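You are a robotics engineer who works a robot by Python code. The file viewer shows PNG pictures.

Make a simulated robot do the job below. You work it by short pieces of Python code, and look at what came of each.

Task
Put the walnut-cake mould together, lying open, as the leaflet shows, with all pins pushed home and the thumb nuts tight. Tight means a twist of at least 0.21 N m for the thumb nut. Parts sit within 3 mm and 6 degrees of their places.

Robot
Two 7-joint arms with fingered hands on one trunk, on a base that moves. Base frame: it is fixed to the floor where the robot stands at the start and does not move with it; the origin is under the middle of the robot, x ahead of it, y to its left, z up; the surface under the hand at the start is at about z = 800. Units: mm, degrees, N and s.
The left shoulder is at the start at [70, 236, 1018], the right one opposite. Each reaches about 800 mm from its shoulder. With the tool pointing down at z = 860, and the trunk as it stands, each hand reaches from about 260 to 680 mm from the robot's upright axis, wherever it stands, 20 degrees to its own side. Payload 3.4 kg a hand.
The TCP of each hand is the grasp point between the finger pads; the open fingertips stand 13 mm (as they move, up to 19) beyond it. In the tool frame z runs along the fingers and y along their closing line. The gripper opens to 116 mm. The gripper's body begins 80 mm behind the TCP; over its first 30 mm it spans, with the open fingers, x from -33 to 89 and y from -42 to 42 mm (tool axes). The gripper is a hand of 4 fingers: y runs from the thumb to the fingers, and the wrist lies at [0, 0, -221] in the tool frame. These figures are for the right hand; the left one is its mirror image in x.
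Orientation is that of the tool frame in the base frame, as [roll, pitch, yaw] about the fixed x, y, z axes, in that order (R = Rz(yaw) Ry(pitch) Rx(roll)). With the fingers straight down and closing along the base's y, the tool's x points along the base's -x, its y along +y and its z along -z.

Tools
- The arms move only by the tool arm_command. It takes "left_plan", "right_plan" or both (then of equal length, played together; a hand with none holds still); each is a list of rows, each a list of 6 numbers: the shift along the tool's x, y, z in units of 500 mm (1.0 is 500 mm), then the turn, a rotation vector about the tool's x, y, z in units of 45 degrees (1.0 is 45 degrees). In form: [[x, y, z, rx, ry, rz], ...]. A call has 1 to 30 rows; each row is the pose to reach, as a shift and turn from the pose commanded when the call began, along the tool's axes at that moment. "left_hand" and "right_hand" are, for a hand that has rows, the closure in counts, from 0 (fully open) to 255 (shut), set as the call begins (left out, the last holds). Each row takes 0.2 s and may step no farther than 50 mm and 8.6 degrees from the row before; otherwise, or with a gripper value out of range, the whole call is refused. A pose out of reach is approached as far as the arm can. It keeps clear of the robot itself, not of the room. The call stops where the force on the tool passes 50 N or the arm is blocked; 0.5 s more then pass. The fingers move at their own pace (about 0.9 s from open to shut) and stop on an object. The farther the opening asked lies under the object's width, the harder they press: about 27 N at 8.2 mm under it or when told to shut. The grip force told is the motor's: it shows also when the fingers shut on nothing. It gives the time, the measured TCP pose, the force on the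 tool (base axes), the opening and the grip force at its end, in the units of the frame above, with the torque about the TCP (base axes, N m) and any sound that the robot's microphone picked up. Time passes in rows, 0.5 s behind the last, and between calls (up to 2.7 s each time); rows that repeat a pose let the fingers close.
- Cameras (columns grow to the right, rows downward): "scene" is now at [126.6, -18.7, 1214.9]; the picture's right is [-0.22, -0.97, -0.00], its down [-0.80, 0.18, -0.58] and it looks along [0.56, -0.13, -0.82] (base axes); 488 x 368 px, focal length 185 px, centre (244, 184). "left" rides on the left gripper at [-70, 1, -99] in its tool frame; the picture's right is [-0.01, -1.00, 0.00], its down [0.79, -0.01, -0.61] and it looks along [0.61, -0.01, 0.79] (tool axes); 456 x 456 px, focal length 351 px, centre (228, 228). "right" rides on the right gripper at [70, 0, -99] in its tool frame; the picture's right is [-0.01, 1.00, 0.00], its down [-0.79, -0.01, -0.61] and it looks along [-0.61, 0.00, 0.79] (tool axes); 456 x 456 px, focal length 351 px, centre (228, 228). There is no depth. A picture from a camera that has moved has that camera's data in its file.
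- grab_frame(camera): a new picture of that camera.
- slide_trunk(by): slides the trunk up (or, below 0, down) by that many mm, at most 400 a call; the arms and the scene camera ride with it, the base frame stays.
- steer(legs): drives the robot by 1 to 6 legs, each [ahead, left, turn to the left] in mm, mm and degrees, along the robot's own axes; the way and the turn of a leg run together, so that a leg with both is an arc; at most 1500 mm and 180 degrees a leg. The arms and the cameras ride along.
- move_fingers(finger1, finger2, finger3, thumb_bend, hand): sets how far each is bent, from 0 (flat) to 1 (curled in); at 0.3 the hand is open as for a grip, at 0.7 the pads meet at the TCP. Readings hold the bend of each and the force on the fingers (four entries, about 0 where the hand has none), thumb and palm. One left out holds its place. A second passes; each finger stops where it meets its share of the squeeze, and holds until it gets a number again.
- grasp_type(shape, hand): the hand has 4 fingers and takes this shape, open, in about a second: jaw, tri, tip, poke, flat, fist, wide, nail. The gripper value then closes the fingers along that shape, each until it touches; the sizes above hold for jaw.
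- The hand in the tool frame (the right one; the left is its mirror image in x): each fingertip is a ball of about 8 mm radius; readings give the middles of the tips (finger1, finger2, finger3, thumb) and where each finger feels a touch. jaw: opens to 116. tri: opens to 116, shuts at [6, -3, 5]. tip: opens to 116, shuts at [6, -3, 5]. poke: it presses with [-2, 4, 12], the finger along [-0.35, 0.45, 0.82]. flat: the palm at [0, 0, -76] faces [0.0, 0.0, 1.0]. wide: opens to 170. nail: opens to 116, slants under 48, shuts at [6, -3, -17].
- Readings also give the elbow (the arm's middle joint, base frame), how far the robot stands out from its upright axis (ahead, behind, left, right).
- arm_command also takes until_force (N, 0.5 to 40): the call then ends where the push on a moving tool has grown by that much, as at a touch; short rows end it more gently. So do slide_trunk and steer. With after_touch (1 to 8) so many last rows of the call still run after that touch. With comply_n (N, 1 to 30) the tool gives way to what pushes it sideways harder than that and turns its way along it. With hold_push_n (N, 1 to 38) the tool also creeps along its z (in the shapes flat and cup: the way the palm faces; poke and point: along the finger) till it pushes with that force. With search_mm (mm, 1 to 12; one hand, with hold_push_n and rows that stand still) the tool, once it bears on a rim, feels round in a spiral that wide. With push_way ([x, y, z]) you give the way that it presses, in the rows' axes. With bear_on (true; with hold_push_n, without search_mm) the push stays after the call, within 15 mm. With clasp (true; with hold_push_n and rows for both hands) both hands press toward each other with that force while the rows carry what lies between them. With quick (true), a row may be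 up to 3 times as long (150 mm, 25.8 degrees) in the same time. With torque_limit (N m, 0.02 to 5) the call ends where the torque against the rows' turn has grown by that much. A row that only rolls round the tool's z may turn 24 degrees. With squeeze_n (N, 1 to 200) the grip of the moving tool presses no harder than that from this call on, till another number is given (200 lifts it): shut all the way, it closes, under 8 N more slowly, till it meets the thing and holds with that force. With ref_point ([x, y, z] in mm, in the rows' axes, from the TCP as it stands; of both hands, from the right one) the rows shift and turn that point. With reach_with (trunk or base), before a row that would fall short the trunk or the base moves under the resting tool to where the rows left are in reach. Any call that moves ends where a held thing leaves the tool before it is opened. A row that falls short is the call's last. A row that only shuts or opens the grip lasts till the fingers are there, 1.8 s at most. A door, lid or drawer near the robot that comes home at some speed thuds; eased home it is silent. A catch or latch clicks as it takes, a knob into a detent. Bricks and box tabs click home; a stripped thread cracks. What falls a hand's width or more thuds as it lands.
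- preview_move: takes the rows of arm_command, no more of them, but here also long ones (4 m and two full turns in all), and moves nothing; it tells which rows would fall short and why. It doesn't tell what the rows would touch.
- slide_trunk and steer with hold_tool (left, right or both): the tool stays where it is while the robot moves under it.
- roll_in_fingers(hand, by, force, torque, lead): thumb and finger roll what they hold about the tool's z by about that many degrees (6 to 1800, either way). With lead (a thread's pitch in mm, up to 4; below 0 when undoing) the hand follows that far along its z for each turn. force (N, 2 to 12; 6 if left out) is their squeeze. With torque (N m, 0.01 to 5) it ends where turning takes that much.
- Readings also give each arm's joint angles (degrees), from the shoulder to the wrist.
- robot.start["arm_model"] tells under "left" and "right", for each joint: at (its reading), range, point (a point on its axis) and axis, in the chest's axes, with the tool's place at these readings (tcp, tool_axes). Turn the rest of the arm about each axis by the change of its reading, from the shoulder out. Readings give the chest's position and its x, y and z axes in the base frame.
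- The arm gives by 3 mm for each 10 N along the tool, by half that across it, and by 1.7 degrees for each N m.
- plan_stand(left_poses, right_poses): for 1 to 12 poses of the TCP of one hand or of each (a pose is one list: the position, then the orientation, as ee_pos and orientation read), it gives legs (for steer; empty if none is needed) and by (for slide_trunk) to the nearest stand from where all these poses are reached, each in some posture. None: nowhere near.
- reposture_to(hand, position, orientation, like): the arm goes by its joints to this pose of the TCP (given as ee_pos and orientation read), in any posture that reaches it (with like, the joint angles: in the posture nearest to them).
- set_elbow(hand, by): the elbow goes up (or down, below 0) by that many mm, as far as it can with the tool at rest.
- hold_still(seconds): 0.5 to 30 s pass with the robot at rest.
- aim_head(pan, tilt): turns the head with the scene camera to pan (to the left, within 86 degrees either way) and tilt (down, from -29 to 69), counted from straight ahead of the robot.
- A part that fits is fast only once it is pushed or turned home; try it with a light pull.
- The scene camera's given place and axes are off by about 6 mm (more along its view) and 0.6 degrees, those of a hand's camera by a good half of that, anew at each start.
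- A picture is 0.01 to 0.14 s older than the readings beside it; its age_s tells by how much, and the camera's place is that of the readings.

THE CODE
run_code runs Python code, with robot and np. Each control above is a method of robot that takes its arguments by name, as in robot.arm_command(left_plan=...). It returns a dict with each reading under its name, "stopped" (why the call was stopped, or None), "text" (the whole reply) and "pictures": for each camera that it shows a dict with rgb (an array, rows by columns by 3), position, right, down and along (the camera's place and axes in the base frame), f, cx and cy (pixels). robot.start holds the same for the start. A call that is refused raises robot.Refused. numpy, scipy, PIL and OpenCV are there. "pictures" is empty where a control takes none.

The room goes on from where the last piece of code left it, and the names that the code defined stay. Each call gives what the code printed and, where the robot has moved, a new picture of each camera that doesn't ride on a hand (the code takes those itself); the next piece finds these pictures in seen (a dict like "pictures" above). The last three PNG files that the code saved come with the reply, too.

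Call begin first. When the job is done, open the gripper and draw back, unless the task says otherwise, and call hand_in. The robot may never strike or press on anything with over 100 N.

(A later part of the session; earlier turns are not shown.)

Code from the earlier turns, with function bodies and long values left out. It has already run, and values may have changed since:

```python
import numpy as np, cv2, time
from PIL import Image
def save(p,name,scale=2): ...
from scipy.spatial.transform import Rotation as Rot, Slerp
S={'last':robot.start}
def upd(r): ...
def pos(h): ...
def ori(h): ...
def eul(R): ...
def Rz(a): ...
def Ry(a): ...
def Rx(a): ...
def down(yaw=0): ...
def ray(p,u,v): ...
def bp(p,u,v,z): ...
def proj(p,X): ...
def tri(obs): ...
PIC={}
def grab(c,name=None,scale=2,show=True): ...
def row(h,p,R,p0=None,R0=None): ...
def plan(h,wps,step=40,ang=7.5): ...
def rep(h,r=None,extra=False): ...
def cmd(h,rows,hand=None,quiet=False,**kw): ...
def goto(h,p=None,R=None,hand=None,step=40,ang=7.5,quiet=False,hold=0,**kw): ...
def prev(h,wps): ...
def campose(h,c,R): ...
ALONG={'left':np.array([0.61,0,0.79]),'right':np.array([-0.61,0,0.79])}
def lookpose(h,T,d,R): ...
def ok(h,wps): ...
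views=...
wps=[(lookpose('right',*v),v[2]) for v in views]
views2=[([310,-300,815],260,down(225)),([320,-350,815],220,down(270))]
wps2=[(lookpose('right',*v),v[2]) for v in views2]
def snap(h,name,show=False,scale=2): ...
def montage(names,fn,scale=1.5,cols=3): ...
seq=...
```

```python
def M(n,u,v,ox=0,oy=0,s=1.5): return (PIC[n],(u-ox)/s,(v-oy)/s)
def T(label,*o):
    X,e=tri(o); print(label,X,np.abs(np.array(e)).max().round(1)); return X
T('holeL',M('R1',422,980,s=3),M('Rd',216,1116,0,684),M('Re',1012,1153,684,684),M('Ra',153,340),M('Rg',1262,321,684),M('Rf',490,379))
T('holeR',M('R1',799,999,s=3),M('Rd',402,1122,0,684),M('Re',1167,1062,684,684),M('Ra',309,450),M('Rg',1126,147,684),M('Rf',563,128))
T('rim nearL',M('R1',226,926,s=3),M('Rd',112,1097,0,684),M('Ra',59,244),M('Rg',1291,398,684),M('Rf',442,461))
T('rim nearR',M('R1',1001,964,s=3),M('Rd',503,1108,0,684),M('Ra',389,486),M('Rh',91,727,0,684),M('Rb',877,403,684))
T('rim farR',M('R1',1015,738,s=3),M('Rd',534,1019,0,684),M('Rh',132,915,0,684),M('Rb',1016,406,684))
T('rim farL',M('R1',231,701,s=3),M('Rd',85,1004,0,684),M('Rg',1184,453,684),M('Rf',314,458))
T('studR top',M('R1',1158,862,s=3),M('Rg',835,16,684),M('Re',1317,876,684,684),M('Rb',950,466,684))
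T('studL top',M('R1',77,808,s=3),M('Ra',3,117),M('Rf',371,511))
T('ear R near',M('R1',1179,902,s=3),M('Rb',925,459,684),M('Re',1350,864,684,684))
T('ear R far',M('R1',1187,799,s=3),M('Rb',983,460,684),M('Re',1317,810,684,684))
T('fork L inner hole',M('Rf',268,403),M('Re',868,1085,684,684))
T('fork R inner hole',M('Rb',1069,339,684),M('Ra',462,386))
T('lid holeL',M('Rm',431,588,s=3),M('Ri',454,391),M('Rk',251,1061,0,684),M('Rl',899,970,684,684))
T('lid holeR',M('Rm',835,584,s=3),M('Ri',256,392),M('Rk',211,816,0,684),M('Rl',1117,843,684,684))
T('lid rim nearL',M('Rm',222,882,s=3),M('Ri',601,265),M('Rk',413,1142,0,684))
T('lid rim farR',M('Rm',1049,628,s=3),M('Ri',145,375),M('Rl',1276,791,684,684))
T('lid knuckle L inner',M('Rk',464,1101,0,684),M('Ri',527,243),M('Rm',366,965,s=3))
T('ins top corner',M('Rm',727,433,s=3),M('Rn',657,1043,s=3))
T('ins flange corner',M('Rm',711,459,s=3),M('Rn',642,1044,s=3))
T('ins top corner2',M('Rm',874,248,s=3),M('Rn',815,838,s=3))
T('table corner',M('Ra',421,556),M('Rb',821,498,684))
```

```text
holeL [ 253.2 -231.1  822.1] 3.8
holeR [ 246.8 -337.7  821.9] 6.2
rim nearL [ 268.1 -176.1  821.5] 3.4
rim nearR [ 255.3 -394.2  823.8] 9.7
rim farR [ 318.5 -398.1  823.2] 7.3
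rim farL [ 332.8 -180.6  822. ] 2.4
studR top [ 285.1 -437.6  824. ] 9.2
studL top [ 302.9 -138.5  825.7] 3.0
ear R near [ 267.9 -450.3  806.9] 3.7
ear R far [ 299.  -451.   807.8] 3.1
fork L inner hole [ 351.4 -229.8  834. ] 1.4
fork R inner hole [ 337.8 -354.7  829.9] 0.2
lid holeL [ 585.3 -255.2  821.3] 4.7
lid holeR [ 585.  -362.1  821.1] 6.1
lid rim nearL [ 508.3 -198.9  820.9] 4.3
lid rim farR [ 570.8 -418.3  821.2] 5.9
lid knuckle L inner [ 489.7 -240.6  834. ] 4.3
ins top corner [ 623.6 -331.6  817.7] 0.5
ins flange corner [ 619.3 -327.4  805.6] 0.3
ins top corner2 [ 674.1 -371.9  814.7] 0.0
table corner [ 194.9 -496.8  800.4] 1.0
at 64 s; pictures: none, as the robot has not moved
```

```python
np.set_printoptions(precision=2,suppress=True,linewidth=160)
for n in ['R1','Ra','Rb','Rc','Rd','Re','Rf','Rg','Rh','Ri','Rj','Rk','Rl','Rm','Rn']:
    p=PIC[n]; C=np.stack([p['right'],p['down'],p['along']],1)
    print(n,p['R'].T@(p['position']-p['tcp']),eul(p['R'].T@C),p['age_s'])
for i in range(3):
    r=upd(robot.hold_still(seconds=0.5)); p=grab('right',show=False); print(r['right_ee_pos'],r['right_orientation'],p['position'],p['along']*100,r['chest position'],r['robot x, y, heading'])
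```

```text
R1 [ 68.69   0.62 -98.23] [-37.21  -0.12  90.44] 0.032
Ra [  69.54    1.11 -100.92] [-37.24   0.08  90.59] 0.023
Rb [ 69.55   0.65 -99.46] [-37.24   0.06  90.44] 0.029
Rc [  69.58    0.97 -100.6 ] [-37.37   0.02  90.54] 0.035
Rd [  70.25    2.47 -100.14] [-37.44   0.1   90.69] 0.041
Re [  71.24   -0.03 -100.08] [-37.58   0.05  90.5 ] 0.047
Rf [ 71.18   0.15 -99.78] [-37.45   0.04  90.51] 0.02
Rg [  70.89    0.32 -100.87] [-37.24  -0.05  90.64] 0.026
Rh [  68.5    -0.65 -100.22] [-37.33  -0.01  90.56] 0.033
Ri [ 69.7    0.27 -99.8 ] [-37.4   -0.03  90.41] 0.037
Rj [  70.67    1.4  -100.78] [-37.33  -0.22  90.59] 0.031
Rk [ 71.64  -1.77 -99.25] [-37.46   0.18  90.54] 0.021
Rl [ 71.35   0.36 -98.23] [-37.3    0.01  90.45] 0.029
Rm [ 70.1    1.32 -99.51] [-37.5    0.07  90.65] 0.035
Rn [  70.3     1.18 -100.26] [-37.23  -0.08  90.49] 0.04
[715.2, -339.8, 959.7] [-179.6, -37.8, 0.0] [ 710.5 -341.8 1081.1] [  0.99   1.06 -99.99] [1.6, -1.3, 1019.7] [-3.0, -1.5, 0.0]
[715.2, -339.8, 959.7] [-179.6, -37.8, 0.0] [ 710.5 -341.8 1081.1] [  0.99   1.06 -99.99] [1.6, -1.3, 1019.7] [-3.0, -1.5, 0.0]
[715.2, -339.8, 959.7] [-179.6, -37.8, 0.0] [ 710.5 -341.8 1081.1] [  0.99   1.06 -99.99] [1.6, -1.3, 1019.7] [-3.0, -1.5, 0.0]
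at 66 s; pictures: scene
```

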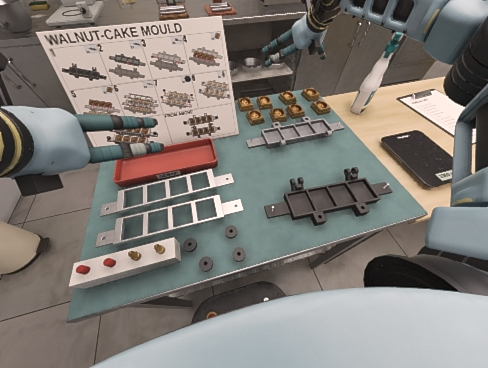

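```python
from scipy.optimize import least_squares
from scipy.ndimage import map_coordinates, gaussian_filter
def Cmat(p): 
    C=np.stack([p['right'],p['down'],p['along']],1); U,_,V=np.linalg.svd(C); return U@V
def corr(p,m):
    C=Cmat(p); q=dict(p)
    q['position']=p['position']+C@m[:3]
    C2=C@Rot.from_rotvec(m[3:6],degrees=True).as_matrix()
    q['right'],q['down'],q['along']=C2.T
    if len(m)>6: q['f']=p['f']*(1+m[6]/100)
    return q
OBS=[
[M('R1',422,980,s=3),M('Rd',216,1116,0,684),M('Re',1012,1153,684,684),M('Ra',153,340),M('Rg',1262,321,684),M('Rf',490,379)],
[M('R1',799,999,s=3),M('Rd',402,1122,0,684),M('Re',1167,1062,684,684),M('Ra',309,450),M('Rg',1126,147,684),M('Rf',563,128)],
[M('R1',226,926,s=3),M('Rd',112,1097,0,684),M('Ra',59,244),M('Rg',1291,398,684),M('Rf',442,461)],
[M('R1',1001,964,s=3),M('Rd',503,1108,0,684),M('Ra',389,486),M('Rh',91,727,0,684),M('Rb',877,403,684)],
[M('R1',1015,738,s=3),M('Rd',534,1019,0,684),M('Rh',132,915,0,684),M('Rb',1016,406,684)],
[M('R1',231,701,s=3),M('Rd',85,1004,0,684),M('Rg',1184,453,684),M('Rf',314,458)],
[M('R1',1158,862,s=3),M('Rg',835,16,684),M('Re',1317,876,684,684),M('Rb',950,466,684)],
[M('R1',77,808,s=3),M('Ra',3,117),M('Rf',371,511)],
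[M('R1',1179,902,s=3),M('Rb',925,459,684),M('Re',1350,864,684,684)],
[M('Rm',431,588,s=3),M('Ri',454,391),M('Rk',251,1061,0,684),M('Rl',899,970,684,684),M('Rn',338,1203,s=3),M('Rj',1246,119,684)],
[M('Rm',835,584,s=3),M('Ri',256,392),M('Rk',211,816,0,684),M('Rl',1117,843,684,684),M('Rn',772,1204,s=3),M('Rj',958,121,684)],
[M('Rm',222,882,s=3),M('Ri',601,265),M('Rk',413,1142,0,684)],
[M('Rm',1049,628,s=3),M('Ri',145,375),M('Rl',1276,791,684,684)],
[M('Rf',268,403),M('Re',868,1085,684,684)],[M('Rb',1069,339,684),M('Ra',462,386)],
[M('Rk',464,1101,0,684),M('Ri',527,243),M('Rm',366,965,s=3)],
[M('Rm',727,433,s=3),M('Rn',657,1043,s=3)],[M('Rm',711,459,s=3),M('Rn',642,1044,s=3)],[M('Rm',874,248,s=3),M('Rn',815,838,s=3)],
[M('Ra',421,556),M('Rb',821,498,684)]]
def res(m):
    out=[]
    for o in OBS:
        oo=[(corr(p,m),u,v) for p,u,v in o]; X,_=tri(oo)
        out+= [proj(p,X)-[u,v] for p,u,v in oo]
    return np.concatenate(out)
for n in (6,7):
    s=least_squares(res,np.zeros(n),loss='soft_l1'); print(s.x,np.sqrt(np.mean(s.fun**2)),np.abs(s.fun).max())
    if n==6: mR=s.x
for o in OBS: print(tri([(corr(p,mR),u,v) for p,u,v in o])[0])
```

```text
[ 3.1  -1.27 -0.13 -0.23  0.03  0.04] 0.762356266701348 2.462320591753155
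[ 3.09 -1.38 -0.36 -0.25  0.03  0.03  0.14] 0.7619556808286573 2.448873060725589
[ 251.91 -233.06  822.12]
[ 245.93 -339.63  822.44]
[ 266.88 -177.47  820.92]
[ 256.06 -396.03  822.65]
[ 319.58 -399.43  822.2 ]
[ 331.05 -181.95  821.86]
[ 284.86 -438.81  823.66]
[ 302.1  -139.62  824.05]
[ 268.61 -452.37  807.4 ]
[ 584.16 -255.66  820.71]
[ 584.16 -363.04  820.71]
[ 506.81 -199.59  821.88]
[ 570.73 -419.08  821.83]
[ 348.48 -229.39  832.08]
[ 341.07 -354.22  831.55]
[ 488.23 -241.2   834.86]
[ 623.64 -334.86  817.68]
[ 619.33 -330.65  805.61]
[ 674.2  -375.24  814.28]
[ 198.09 -497.14  801.46]
at 66 s; pictures: none, as the robot has not moved
```

```python
def seg(a,b,n=None,trim=1.5,ds=3.0):
    a=np.array(a,float);b=np.array(b,float);L=np.linalg.norm(b-a); t=(b-a)/L
    s=np.linspace(trim,L-trim,n)
    return a+s[:,None]*t, np.tile(t,(n,1))
def circ(c,r,ax,n=16,a0=0,a1=360):
    th=np.radians(np.linspace(a0,a1,n,endpoint=False)); c=np.array(c,float)
    e1,e2={'z':(np.array([1.,0,0]),np.array([0,1.,0])),'y':(np.array([1.,0,0]),np.array([0,0,1.])),'x':(np.array([0,1.,0]),np.array([0,0,1.]))}[ax]
    return c+r*(np.cos(th)[:,None]*e1+np.sin(th)[:,None]*e2), -np.sin(th)[:,None]*e1+np.cos(th)[:,None]*e2
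def rect(cx,cy,hx,hy,z,nx=6,ny=6,skip=()):
    E=[]
    if '+x' not in skip: E.append(seg([cx+hx,cy-hy,z],[cx+hx,cy+hy,z],ny))
    if '-x' not in skip: E.append(seg([cx-hx,cy-hy,z],[cx-hx,cy+hy,z],ny))
    if '+y' not in skip: E.append(seg([cx-hx,cy+hy,z],[cx+hx,cy+hy,z],nx))
    if '-y' not in skip: E.append(seg([cx-hx,cy-hy,z],[cx+hx,cy-hy,z],nx))
    return E
def cat(E): return np.vstack([e[0] for e in E]),np.vstack([e[1] for e in E])
def place(PT,x,y,z,yaw,rx=0,ry=0):
    R=Rz(yaw)@Ry(ry)@Rx(rx); return PT[0]@R.T+[x,y,z],PT[1]@R.T
def half_edges(g,sgn,rh):
    # sgn=-1: lugs on -x (dark half); +1: light half
    E=rect(0,0,g['Wh'],g['Lh'],g['H'],10,36)
    for k in (-1.5,-.5,.5,1.5): E+=rect(0,k*g['P'],g['b'],g['a'],g['H'],8,8)
    for s in (-1,1):
        E+=rect(sgn*g['lw'],s*g['lu'],g['lh'],g['lh'],g['lz'],4,4,skip=('+x' if sgn<0 else '-x',))
        E.append(circ([sgn*g['lw'],s*g['lu'],g['lz']],rh,'z',12))
        E+=rect(0,s*(g['el']-16),g['ew'],16,g['ez'],5,5,skip=('-y' if s>0 else '+y',))
    return cat(E)
def smooth(p,sig=0.7):
    key='sm%.1f'%sig
    if key not in p: p[key]=gaussian_filter(np.sqrt(p['rgb'].astype(float))*16,(sig,sig,0))
    return p[key]
def find_edges(p,q,P,Tn,rng=3.0,thr=4.0,mask=None):
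    uv=proj(q,P); uv2=proj(q,P+Tn*0.2); t=uv2-uv; t/=np.linalg.norm(t,axis=1)[:,None]+1e-12
    n=np.stack([-t[:,1],t[:,0]],1)
    s=np.arange(-rng-1,rng+1.01,0.25); im=smooth(p)
    prof=0
    for d in (-1,0,1):
        xy=uv[:,None,:]+s[None,:,None]*n[:,None,:]+d*t[:,None,:]-0.5
        prof=prof+np.stack([map_coordinates(im[...,c],[xy[...,1],xy[...,0]],order=1,mode='nearest') for c in range(3)],-1)/3
    gmag=np.linalg.norm(prof[:,4:]-prof[:,:-4],axis=-1)/np.sqrt(3); ss=s[2:-2]
    pk=(gmag[:,1:-1]>=gmag[:,:-2])&(gmag[:,1:-1]>=gmag[:,2:])
    score=np.where(pk,gmag[:,1:-1]*np.exp(-0.5*(ss[1:-1]/(0.8*rng))**2),0)
    i=score.argmax(1)+1; ar=np.arange(len(P))
    w=np.stack([gmag[ar,np.clip(i+k,0,len(ss)-1)] for k in (-2,0,2)],1)
    den=w[:,0]-2*w[:,1]+w[:,2]; off=np.where(den<-1e-6,0.5*(w[:,0]-w[:,2])/np.minimum(den,-1e-6),0).clip(-1,1)*0.5
    sb=ss[i]+off
    H,W=p['rgb'].shape[:2]
    good=(score.max(1)>0)&(w[:,1]>thr)&(uv[:,0]>3)&(uv[:,0]<W-3)&(uv[:,1]>3)&(uv[:,1]<H-3)&(((P-q['position'])@q['along'])>10)
    mask=p.get('mask') if mask is None else mask
    if mask is not None:
        good&=mask[np.clip(uv[:,1].astype(int),0,H-1),np.clip(uv[:,0].astype(int),0,W-1)]>0
    return good,uv+sb[:,None]*n,n
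def polymask(polys,s=3):
    m=np.ones((456,456),np.uint8)
    for pl in polys: cv2.fillPoly(m,[np.round(np.array(pl)/s).astype(np.int32)],0)
    return m
MW={'right':polymask([[(0,840),(210,1100),(285,1260),(950,1250),(960,1150),(1070,1070),(1368,770),(1368,1368),(0,1368)]]),
    'left':polymask([[(0,820),(230,1090),(340,1260),(1040,1260),(1140,1090),(1368,840),(1368,1368),(0,1368)]])}
def edgefit(names,model,par,free,mount=None,rngs=(4,3,2,1.5),viewfree=None,thr=4.0,prior=None,verbose=True):
    # model(par,name)->(P,T) in base frame; par may hold mount m0..m5
    par=dict(par); x=np.array([par[k] for k in free],float); nv=6*len(names) if viewfree else 0
    x=np.concatenate([x,np.zeros(nv)])
    def unpack(x):
        g=dict(par); g.update(zip(free,x)); return g
    def cam(g,x,i,n):
        p=PIC[n]
        m=np.array([g['m%d'%k] for k in range(6)]) if 'm0' in g else (MOUNT[p['cam']] if mount is None else mount)
        if viewfree: m=m+x[len(free)+6*i:len(free)+6*i+6]
        return corr({k:p[k] for k in ('position','right','down','along','f','cx','cy')},m)
    for rng in rngs:
        g=unpack(x); D=[]
        for i,n in enumerate(names):
            P,Tn=model(g,n); D.append(find_edges(PIC[n],cam(g,x,i,n),P,Tn,rng,thr))
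        def rs(x):
            g=unpack(x); out=[]; cache=None
            for i,n in enumerate(names):
                if cache is None or not getattr(model,'static',False): cache=model(g,n)
                P=cache[0]; good,e,nn=D[i]
                out.append(((proj(cam(g,x,i,n),P[good])-e[good])*nn[good]).sum(1))
            if viewfree: out.append(0.3*x[len(free):]/np.tile([viewfree[0]]*3+[viewfree[1]]*3,len(names)))
            if prior: out.append(np.array([0.3*(g[k]-v[0])/v[1] for k,v in prior.items()]))
            return np.concatenate(out)
        s=least_squares(rs,x,loss='soft_l1',f_scale=0.3,max_nfev=15); x=s.x
    g=unpack(x); npts=sum(d[0].sum() for d in D)
    if verbose: print('fit: n',npts,'med',np.median(np.abs(s.fun)).round(2),'rms',np.sqrt(np.mean(s.fun**2)).round(2),{k:round(float(g[k]),2) for k in free})
    g['_views']=x[len(free):].reshape(-1,6); g['_n']=npts; g['_med']=np.median(np.abs(s.fun))
    return g
def overlay(n,P,fn=None,scale=3,m=None,crop=None,col=(255,0,255)):
    p=PIC[n]; q=corr(p,MOUNT[p['cam']] if m is None else m)
    im=cv2.resize(p['rgb'],None,fx=scale,fy=scale,interpolation=cv2.INTER_CUBIC)
    if P is not None:
        for u,v in proj(q,P)*scale:
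            if abs(u)<1e4 and abs(v)<1e4: cv2.circle(im,(int(round((u-.5)*8)),int(round((v-.5)*8))),10,col,-1,cv2.LINE_AA,3)
    if crop: im=im[int(crop[1]*scale):int(crop[3]*scale),int(crop[0]*scale):int(crop[2]*scale)]
    if fn: Image.fromarray(im).save(fn)
    return im
MOUNT={'right':mR.copy(),'left':np.zeros(6),'scene':np.zeros(6)}
RV=['R1','Ra','Rb','Rc','Rd','Re','Rf','Rg','Rh','Ri','Rj','Rk','Rl','Rm','Rn']
for n in RV: PIC[n]['cam']='right'; PIC[n]['mask']=MW['right']
G=dict(Wh=32,Lh=109.5,H=22,P=53.3,a=24.7,b=28,lw=44.5,lu=53.5,lh=12,lz=22,rd=4.2,rl=6,el=165,ew=15,ez=7.4,dx=293.4,dy=-288.7,dyaw=-3.0,lx=539,ly=-309.3,lyaw=0,z0=800)
G.update({'m%d'%i:mR[i] for i in range(6)})
def mboth(g,n):
    A=place(half_edges(g,-1,g['rd']),g['dx'],g['dy'],g['z0'],g['dyaw']); B=place(half_edges(g,1,g['rl']),g['lx'],g['ly'],g['z0'],g['lyaw'])
    return np.vstack([A[0],B[0]]),np.vstack([A[1],B[1]])
mboth.static=True
t0=time.time()
free=[k for k in G if k!='z0']
G=edgefit(RV,mboth,G,free,rngs=(3,2.5,2,1.5)); print(time.time()-t0)
MOUNT['right']=np.array([G['m%d'%i] for i in range(6)])
overlay('Rm',mboth(G,0)[0],'o1.png'); overlay('Rg',mboth(G,0)[0],'o2.png')
```

```text
fit: n 3898 med 0.48 rms 0.78 {'Wh': 32.72, 'Lh': 109.8, 'H': 20.14, 'P': 53.42, 'a': 24.91, 'b': 28.36, 'lw': 44.57, 'lu': 53.45, 'lh': 11.81, 'lz': 20.45, 'rd': 4.13, 'rl': 5.92, 'el': 165.61, 'ew': 15.79, 'ez': 6.28, 'dx': 292.92, 'dy': -289.1, 'dyaw': -3.04, 'lx': 539.33, 'ly': -309.52, 'lyaw': 0.12, 'm0': 3.7, 'm1': -3.62, 'm2': 0.83, 'm3': -0.51, 'm4': -0.08, 'm5': -0.22}
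4.0023205280303955
at 66 s; pictures: o1.png, o2.png
```

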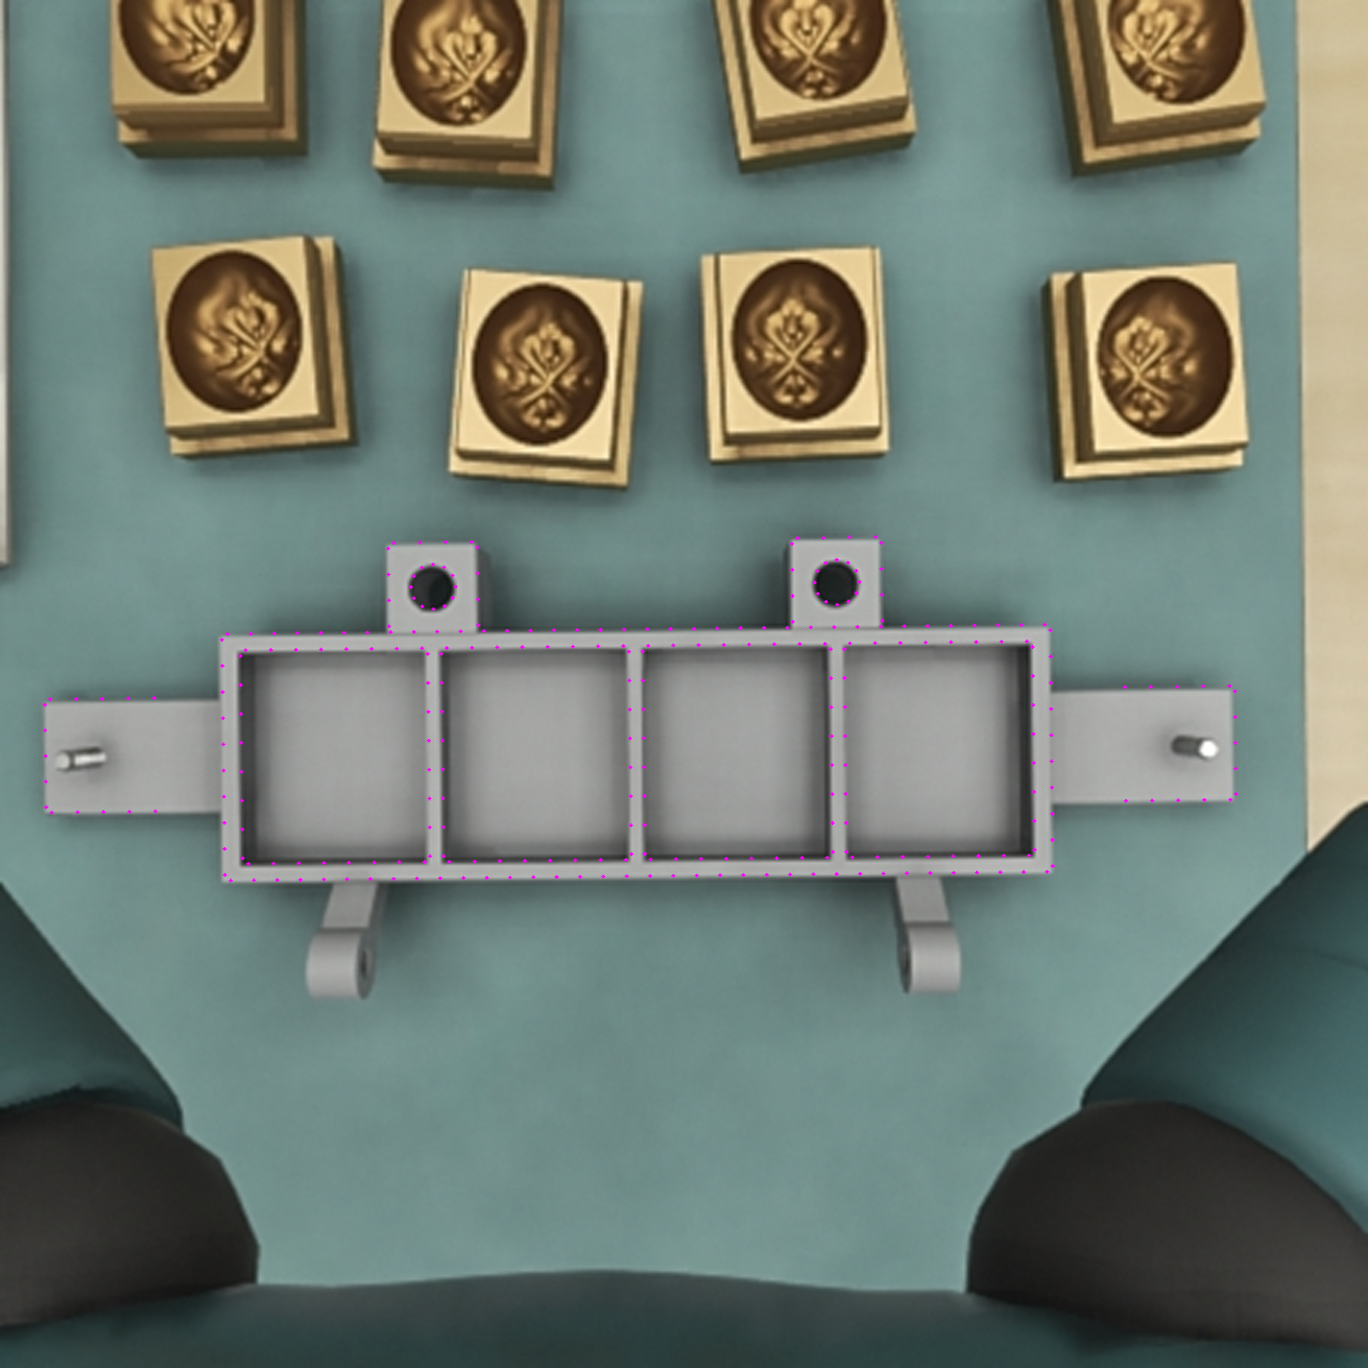

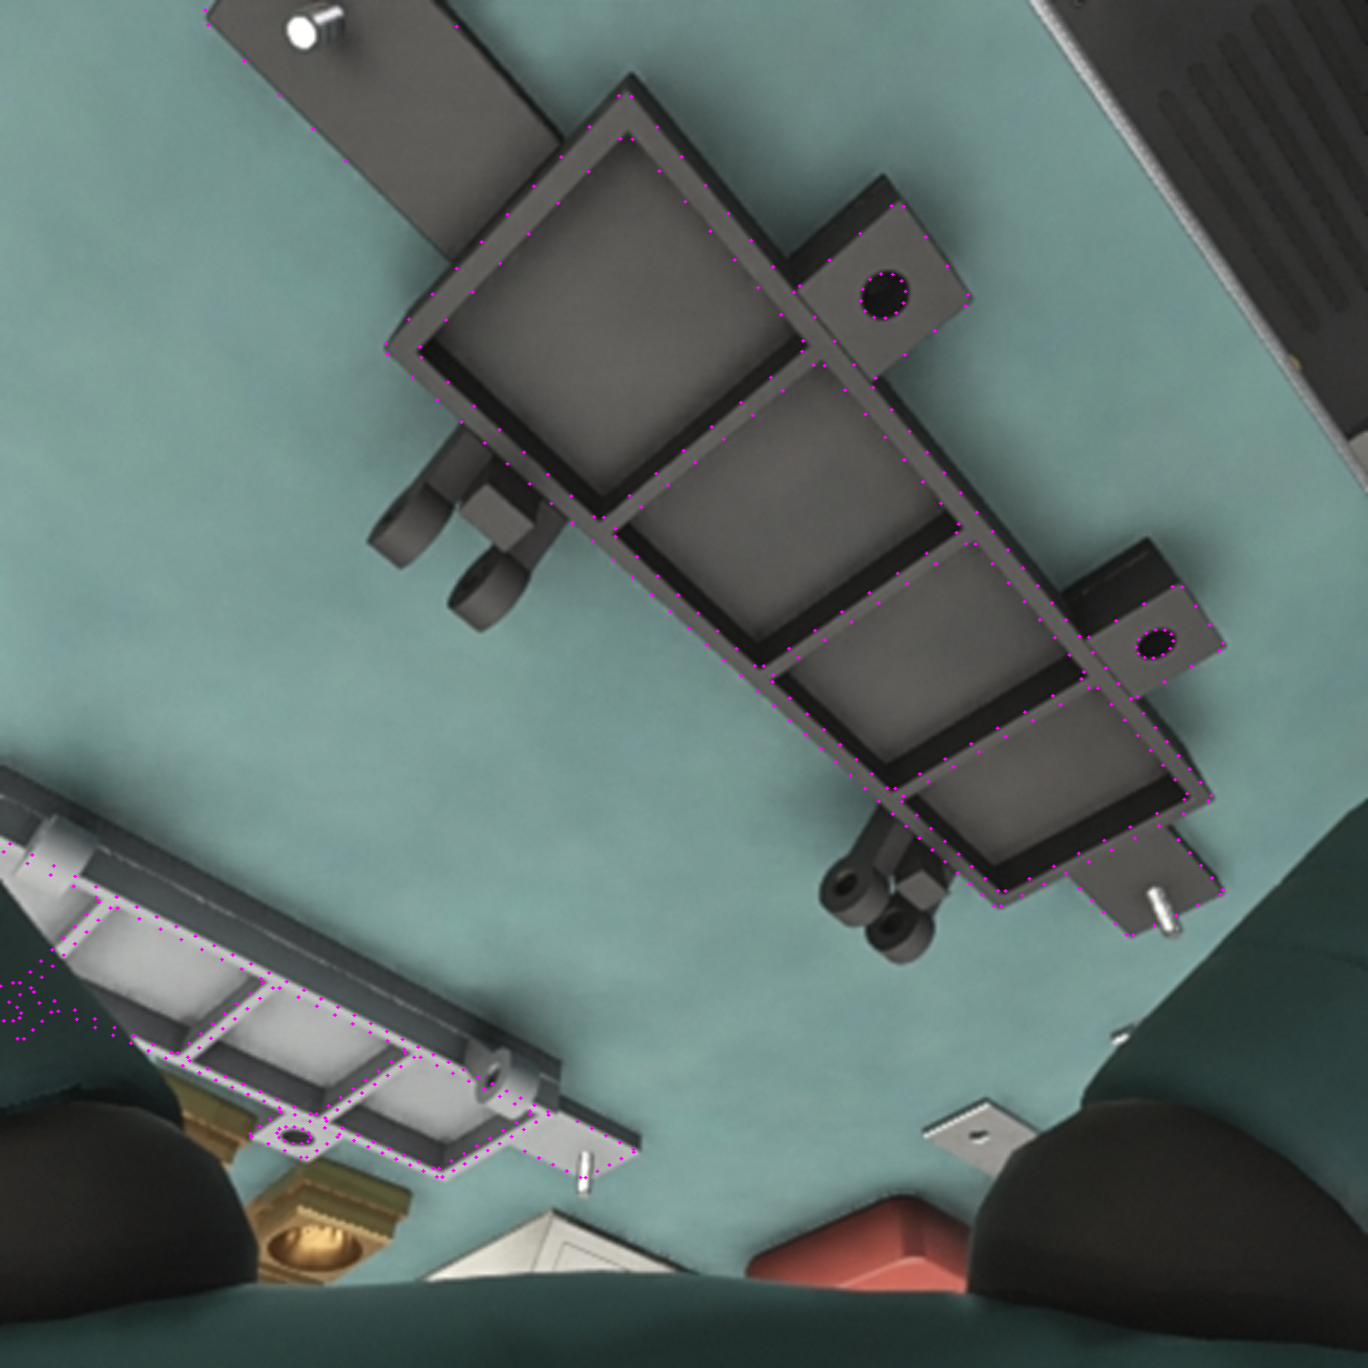

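```python
t0=time.time()
G2=edgefit(RV,mboth,G,free,rngs=(3,2,1.5),viewfree=(0.7,0.15),prior={'m0':(0,4),'m1':(0,4),'m2':(0,4),'m3':(0,.4),'m4':(0,.4),'m5':(0,.4)}); print(time.time()-t0)
for n,v in zip(RV,G2['_views']):
    p=PIC[n]; C=Cmat(p)
    nom=p['tcp']+p['R']@np.array([70.2,0.6,-99.8])
    print(n,v,' world',C@v[:3],' tcp-based diff',nom-p['position'])
print(G2['_views'].std(0))
```

```text
fit: n 4166 med 0.14 rms 0.32 {'Wh': 33.04, 'Lh': 111.15, 'H': 20.58, 'P': 54.1, 'a': 25.16, 'b': 28.68, 'lw': 45.07, 'lu': 54.08, 'lh': 11.97, 'lz': 20.89, 'rd': 4.22, 'rl': 5.97, 'el': 167.25, 'ew': 15.93, 'ez': 6.45, 'dx': 292.69, 'dy': -288.74, 'dyaw': -3.07, 'lx': 538.86, 'ly': -309.53, 'lyaw': 0.08, 'm0': 3.34, 'm1': -2.19, 'm2': -2.17, 'm3': -0.28, 'm4': -0.02, 'm5': -0.12}
10.66702127456665
R1 [ 0.15  0.73 -1.16 -0.03  0.    0.06]  world [-0.65 -0.16  1.2 ]  tcp-based diff [0.41 0.02 2.14]
Ra [ 0.02 -0.68 -0.17  0.02 -0.16 -0.08]  world [ 0.47  0.43 -0.28]  tcp-based diff [ 0.1   0.83 -1.12]
Rb [ 0.39  0.28 -0.23 -0.11  0.    0.08]  world [ 0.39 -0.09  0.35]  tcp-based diff [-0.05  0.65  0.35]
Rc [ 0.3  -0.46  0.71  0.01 -0.12 -0.02]  world [ 0.17 -0.25 -0.84]  tcp-based diff [ 0.18  0.7  -0.8 ]
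Rd [-0.91 -0.39  0.19 -0.06  0.06 -0.16]  world [ 0.2  0.9 -0.4]  tcp-based diff [-0.05  1.87 -0.34]
Re [ 0.29 -0.59  0.23 -0.01  0.12  0.03]  world [ 0.02 -0.43 -0.55]  tcp-based diff [-1.18  0.3  -0.28]
Rf [-0.05  0.21  0.54 -0.   -0.    0.03]  world [ 0.05  0.49 -0.31]  tcp-based diff [-0.46  0.97  0.02]
Rg [-0.7   0.23  0.55  0.09  0.09  0.08]  world [ 0.86 -0.14 -0.29]  tcp-based diff [ 0.29  0.69 -1.07]
Rh [ 0.08 -0.58 -1.11 -0.    0.08 -0.04]  world [-1.14  0.1   0.54]  tcp-based diff [-1.7   1.26 -0.41]
Ri [-0.65 -0.53 -0.1   0.07  0.    0.01]  world [-0.48 -0.64 -0.25]  tcp-based diff [-0.5   0.33  0.  ]
Rj [-0.5   0.34  0.85 -0.08  0.05  0.01]  world [ 0.78 -0.51 -0.46]  tcp-based diff [ 0.48 -0.8  -0.97]
Rk [ 1.01  1.48  0.11  0.13 -0.05 -0.06]  world [-0.99  1.26  0.81]  tcp-based diff [-2.37  1.45  0.54]
Rl [ 0.09  0.45 -0.26 -0.03 -0.03  0.03]  world [-0.22  0.03  0.49]  tcp-based diff [-1.11  0.38  1.58]
Rm [ 0.64 -0.3  -0.68  0.05  0.   -0.05]  world [ 0.28 -0.64  0.68]  tcp-based diff [-0.1   0.72  0.28]
Rn [-0.22  0.27 -0.08 -0.07 -0.08  0.02]  world [-0.27  0.22  0.08]  tcp-based diff [ 0.2   0.58 -0.42]
[0.51 0.59 0.58 0.06 0.08 0.06]
at 66 s; pictures: none, as the robot has not moved
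```

```python
G=dict(G2); G.update(Wh=33,Lh=111,P=54,lw=45,lu=54,lh=12,el=167,ew=16,z0=800.5,H=20,lz=20.3,ez=6)
G=edgefit(RV,mboth,G,['a','b','rd','rl','z0','lz','dx','dy','dyaw','lx','ly','lyaw']+['m%d'%i for i in range(6)],rngs=(2,1.5),viewfree=(0.55,0.08),prior={'m0':(0,4),'m1':(0,4),'m2':(0,4),'m3':(0,.4),'m4':(0,.4),'m5':(0,.4)})
MOUNT['right']=np.array([G['m%d'%i] for i in range(6)])
# store refined views as pictures of their own
MOUNT['fixed']=np.zeros(6)
def fixview(n,m):
    q=corr(PIC[n],m); q['cam']='fixed'; PIC[n+'*']=q
for n,v in zip(RV,G['_views']): fixview(n,MOUNT['right']+v)
def toloc(X,x,y,z,yaw): return (np.asarray(X)-[x,y,z])@Rz(yaw)
def crop(n,X,half=45,scale=5,P=None):
    p=PIC[n]; u,v=proj(corr(p,MOUNT[p['cam']]),X)
    im=overlay(n,P,None,scale); pad=half*scale*2
    im=cv2.copyMakeBorder(im,pad,pad,pad,pad,cv2.BORDER_CONSTANT)
    u0=int(round(u-half));v0=int(round(v-half))
    out=im[max(0,v0*scale+pad):max(0,v0*scale+pad)+2*half*scale,max(0,u0*scale+pad):max(0,u0*scale+pad)+2*half*scale].copy()
    if out.shape[:2]!=(2*half*scale,)*2: out=np.zeros((2*half*scale,2*half*scale,3),np.uint8)
    cv2.putText(out,'%s %d,%d x%d'%(n,u0,v0,scale),(3,15),0,0.5,(255,255,0),1)
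    return out
def sheet(ims,fn,cols=3):
    ims=list(ims)
    while len(ims)%cols: ims.append(np.zeros_like(ims[0]))
    Image.fromarray(np.vstack([np.hstack(ims[i:i+cols]) for i in range(0,len(ims),cols)])).save(fn)
def knuck(g,w,faces,n):
    E=[]
    for u in faces:
        for s in (-1,1):
            E.append(circ([w,s*u,g['kz']],g['kr'],'y',14,-20,200)); E.append(circ([w,s*u,g['kz']],g['kh'],'y',10))
    return cat(E)
K=dict(kz=32,kr=9,kh=3.5)
Pd=place(knuck(K,51,[62,70,82,90],0),G['dx'],G['dy'],G['z0'],G['dyaw'])[0]; Pl=place(knuck(K,-51,[70.5,81.5],0),G['lx'],G['ly'],G['z0'],G['lyaw'])[0]
PP=np.vstack([Pd,Pl])
sheet([crop('Rf*',[348,-215,832],P=PP),crop('Rf*',[341,-368,832],P=PP),crop('Rb*',[341,-368,832],P=PP),crop('Rh*',[341,-368,832],P=PP),crop('Rh*',[348,-215,832],P=PP),crop('Ra*',[348,-215,832],P=PP),crop('Rk*',[488,-235,832],P=PP),crop('Rk*',[488,-385,832],P=PP),crop('Rm*',[488,-385,832],P=PP)],'o1.png')
```

```text
fit: n 4164 med 0.15 rms 0.32 {'a': 25.12, 'b': 28.64, 'rd': 4.21, 'rl': 5.95, 'z0': 801.04, 'lz': 20.3, 'dx': 292.82, 'dy': -288.82, 'dyaw': -3.08, 'lx': 538.69, 'ly': -309.58, 'lyaw': 0.08, 'm0': 3.37, 'm1': -2.05, 'm2': -2.22, 'm3': -0.29, 'm4': -0.01, 'm5': -0.12}
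at 66 s; pictures: o1.png
```

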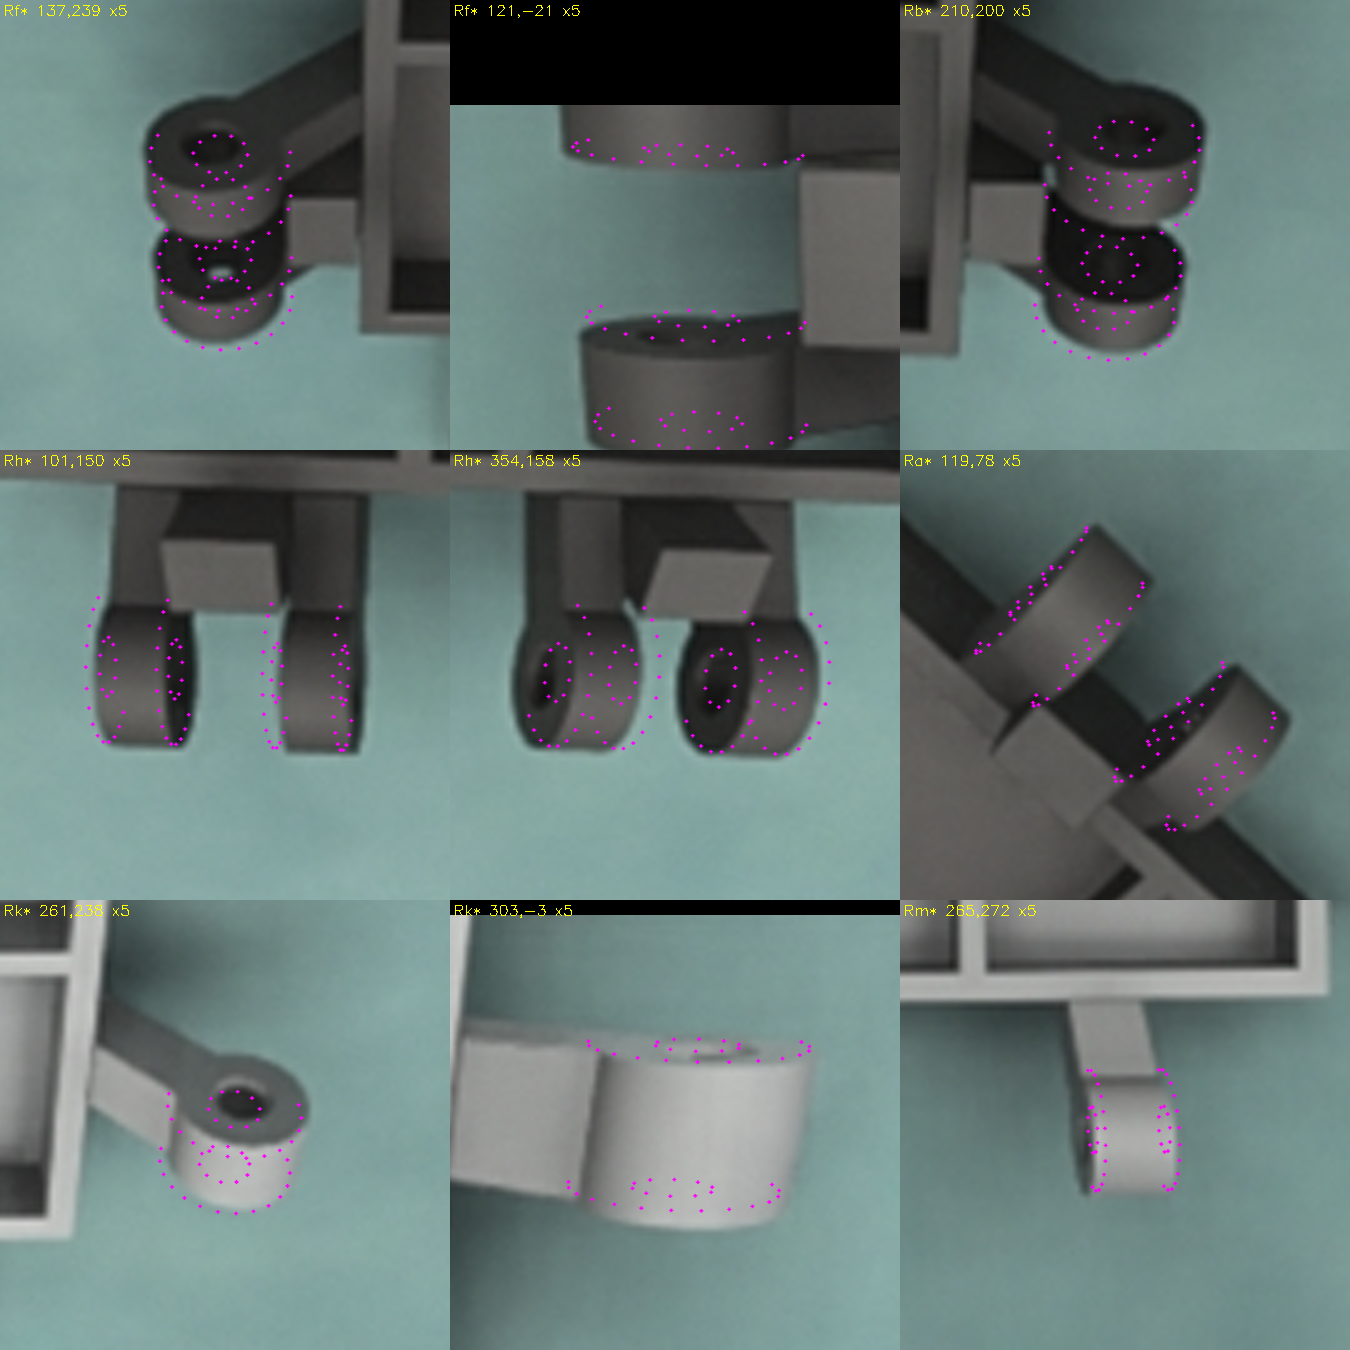

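```python
def arcs(w,kz,kr,faces,a0=25,a1=165,n=9):
    return [circ([w,s*u,kz],kr,'y',n,a0,a1) for u in faces for s in (-1,1)]
def mk(g,n):
    A=place(cat(arcs(g['kw'],g['kz'],g['kr'],[g['u1'],g['u2'],g['u3'],g['u4']],-10,150,10)),G['dx'],G['dy'],G['z0'],G['dyaw'])
    B=place(cat(arcs(-g['kw2'],g['kz2'],g['kr'],[g['v1'],g['v2']],45,200,10)),G['lx'],G['ly'],G['z0'],G['lyaw'])
    return np.vstack([A[0],B[0]]),np.vstack([A[1],B[1]])
mk.static=True
K=dict(kw=52,kz=32,kr=8.2,u1=61,u2=69,u3=81.5,u4=89.5,kw2=52,kz2=32,v1=69.5,v2=81.5)
K=edgefit([n+'*' for n in RV],mk,K,list(K),rngs=(3,2,1.5,1.2),thr=3)
PP=mk(K,0)[0]
sheet([crop('Rf*',[348,-215,832],P=PP),crop('Rf*',[341,-368,832],P=PP),crop('Rb*',[341,-368,832],P=PP),crop('Rh*',[341,-368,832],P=PP),crop('Rh*',[348,-215,832],P=PP),crop('Ra*',[348,-215,832],P=PP),crop('Rk*',[488,-235,832],P=PP),crop('Rk*',[488,-385,832],P=PP),crop('Rm*',[488,-385,832],P=PP)],'o1.png')
# inserts
ins0=[]
for (u,v),yaw in zip([(131,925),(457,965),(737,942),(1131,965),(83,585),(374,621),(759,596),(1147,605)],[4,-5,2,2,0,-3,9,7]):
    X=bp(PIC['Rn*'],u/3,v/3,821); ins0.append([X[0],X[1],yaw]); print(X)
def ins_edges(g,flange=True):
    E=rect(0,0,g['ib'],g['ia'],g['ih'],8,8)
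    th=np.linspace(0,2*np.pi,20,endpoint=False)
    E.append((np.stack([g['eb']*np.cos(th),g['ea']*np.sin(th),0*th+g['ih']],1),np.stack([-g['eb']*np.sin(th),g['ea']*np.cos(th),0*th],1)/20))
    if flange: E+=rect(0,0,g['fb'],g['fa'],g['fh'],8,8)
    return cat(E)
def vis_box(P,cam,boxes):
    # boxes: (centre, R, half); True where the point is not hidden
    okk=np.ones(len(P),bool)
    for c,R,hf in boxes:
        o=(P-c)@R; d=(cam-P)@R; d=np.where(np.abs(d)<1e-9,1e-9,d)
        t1=(-np.array(hf)-o)/d; t2=(np.array(hf)-o)/d
        tn=np.minimum(t1,t2).max(1); tf=np.maximum(t1,t2).min(1)
        okk&=~((tn<tf)&(tf>1e-3)&(tn<1))
    return okk
I=dict(ia=20,ib=24,ih=21,ea=17.5,eb=21,fa=24.3,fb=27.8,fh=9)
for i,(x,y,a) in enumerate(ins0): I.update({'x%d'%i:x,'y%d'%i:y,'a%d'%i:a})
def mins(g,n,flange=False):
    e=ins_edges(g,flange); o=[place(e,g['x%d'%i],g['y%d'%i],G['z0'],g['a%d'%i]) for i in range(8)]
    return cat(o)
mins.static=True
IV=['Rj*','Rk*','Rl*','Rm*','Rn*']
I=edgefit(IV,mins,I,[k for k in I if k[0]!='f'],rngs=(4,3,2,1.5))
overlay('Rj*',mins(I,0,True)[0],'o2.png')
```

```text
fit: n 925 med 0.17 rms 0.37 {'kw': 52.07, 'kz': 31.56, 'kr': 8.75, 'u1': 60.47, 'u2': 68.58, 'u3': 81.45, 'u4': 89.56, 'kw2': 51.99, 'kz2': 31.51, 'v1': 68.97, 'v2': 81.21}
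[ 652.68 -203.13  821.  ]
[ 642.86 -285.02  821.  ]
[ 648.74 -354.88  821.  ]
[ 643.24 -452.45  821.  ]
[ 737.93 -190.89  821.  ]
[ 728.78 -264.2   821.  ]
[ 734.86 -360.44  821.  ]
[ 732.46 -456.61  821.  ]
fit: n 1329 med 0.16 rms 0.29 {'ia': 20.34, 'ib': 23.8, 'ih': 21.53, 'ea': 18.07, 'eb': 21.57, 'x0': 652.58, 'y0': -203.9, 'a0': 4.31, 'x1': 643.01, 'y1': -285.26, 'a1': -4.93, 'x2': 648.8, 'y2': -354.41, 'a2': 2.07, 'x3': 643.31, 'y3': -451.67, 'a3': 3.17, 'x4': 737.58, 'y4': -191.94, 'a4': 0.33, 'x5': 728.42, 'y5': -264.29, 'a5': -3.44, 'x6': 734.43, 'y6': -360.17, 'a6': 8.15, 'x7': 732.14, 'y7': -455.64, 'a7': 7.76}
at 66 s; pictures: o1.png, o2.png
```

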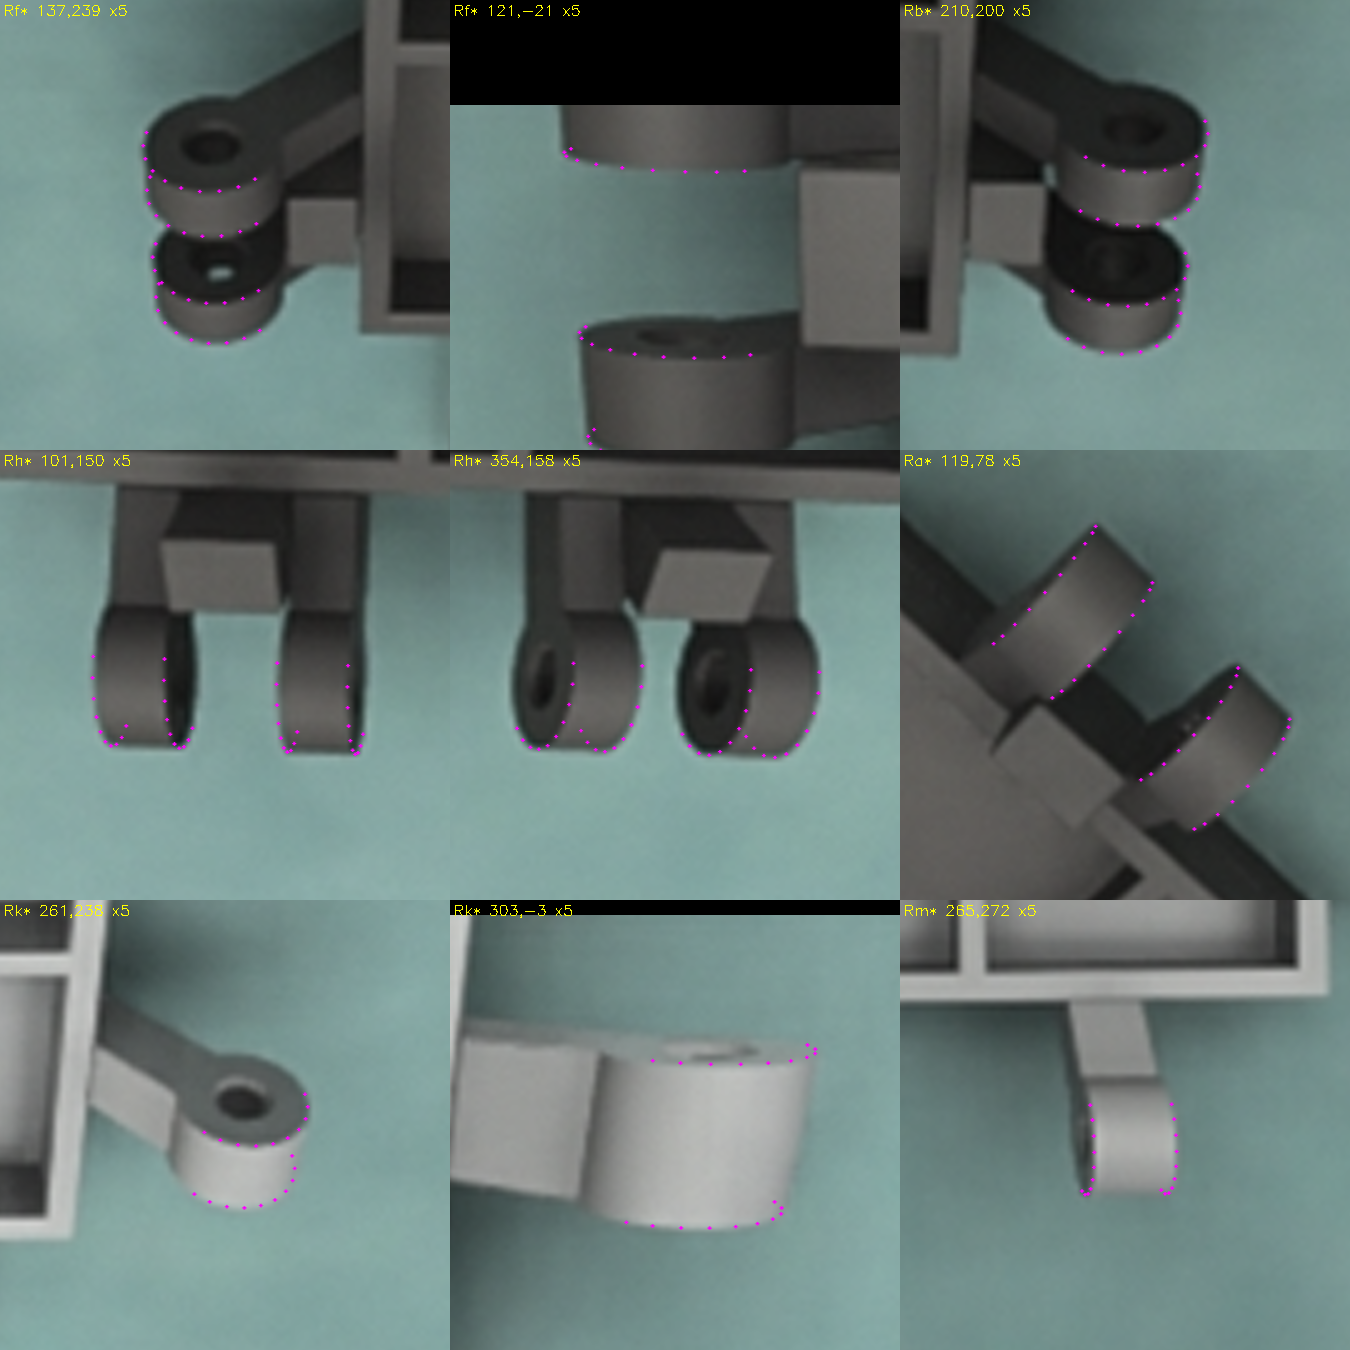

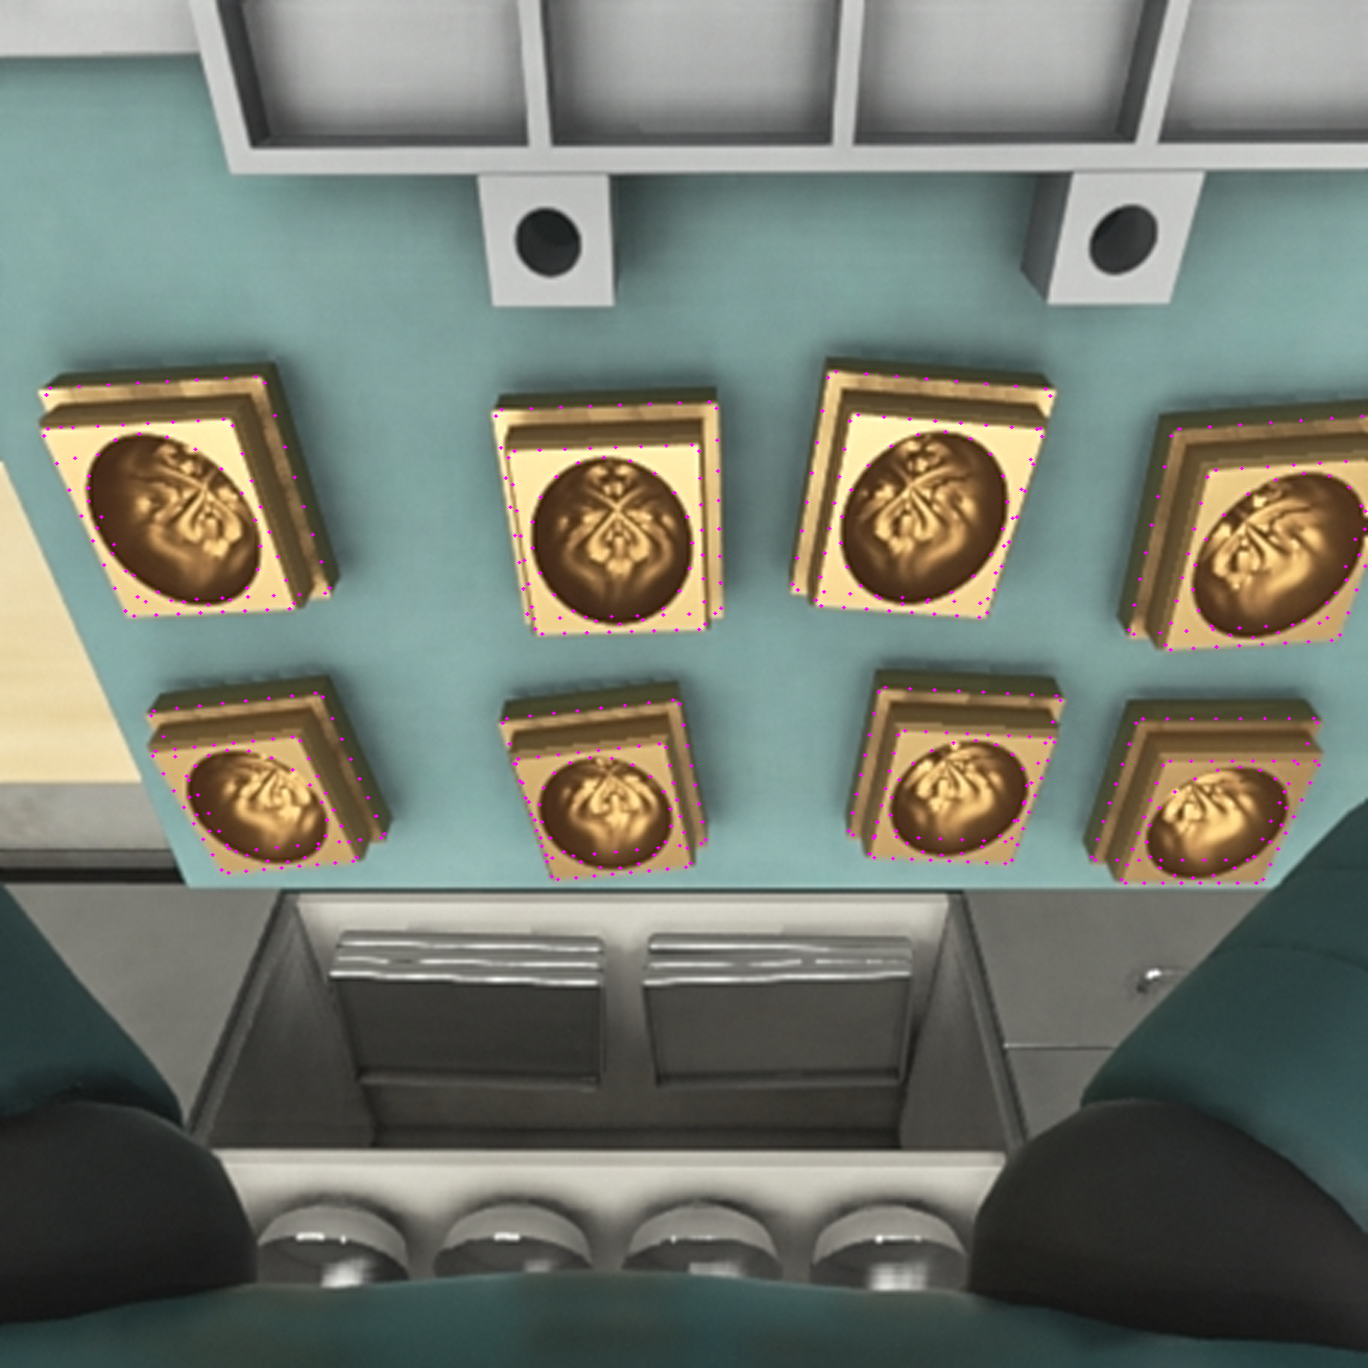

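```python
goto('right',[450,-400,1000],down(180),quiet=True)
seq=[('La',[420,170,960],down(0)),('Lb',[360,200,925],down(0)),('Lc',[350,20,925],down(0)),('Ld',[340,40,925],down(-60)),('Le',[400,-140,935],down(0)),('Lf',[330,-130,925],down(-70)),('Lg',[330,90,940],down(70)),('Lh',[300,200,940],down(90))]
print(ok('left',[(p,R) for n,p,R in seq]))
```

```text
every row is in reach
at 68 s; pictures: scene
```

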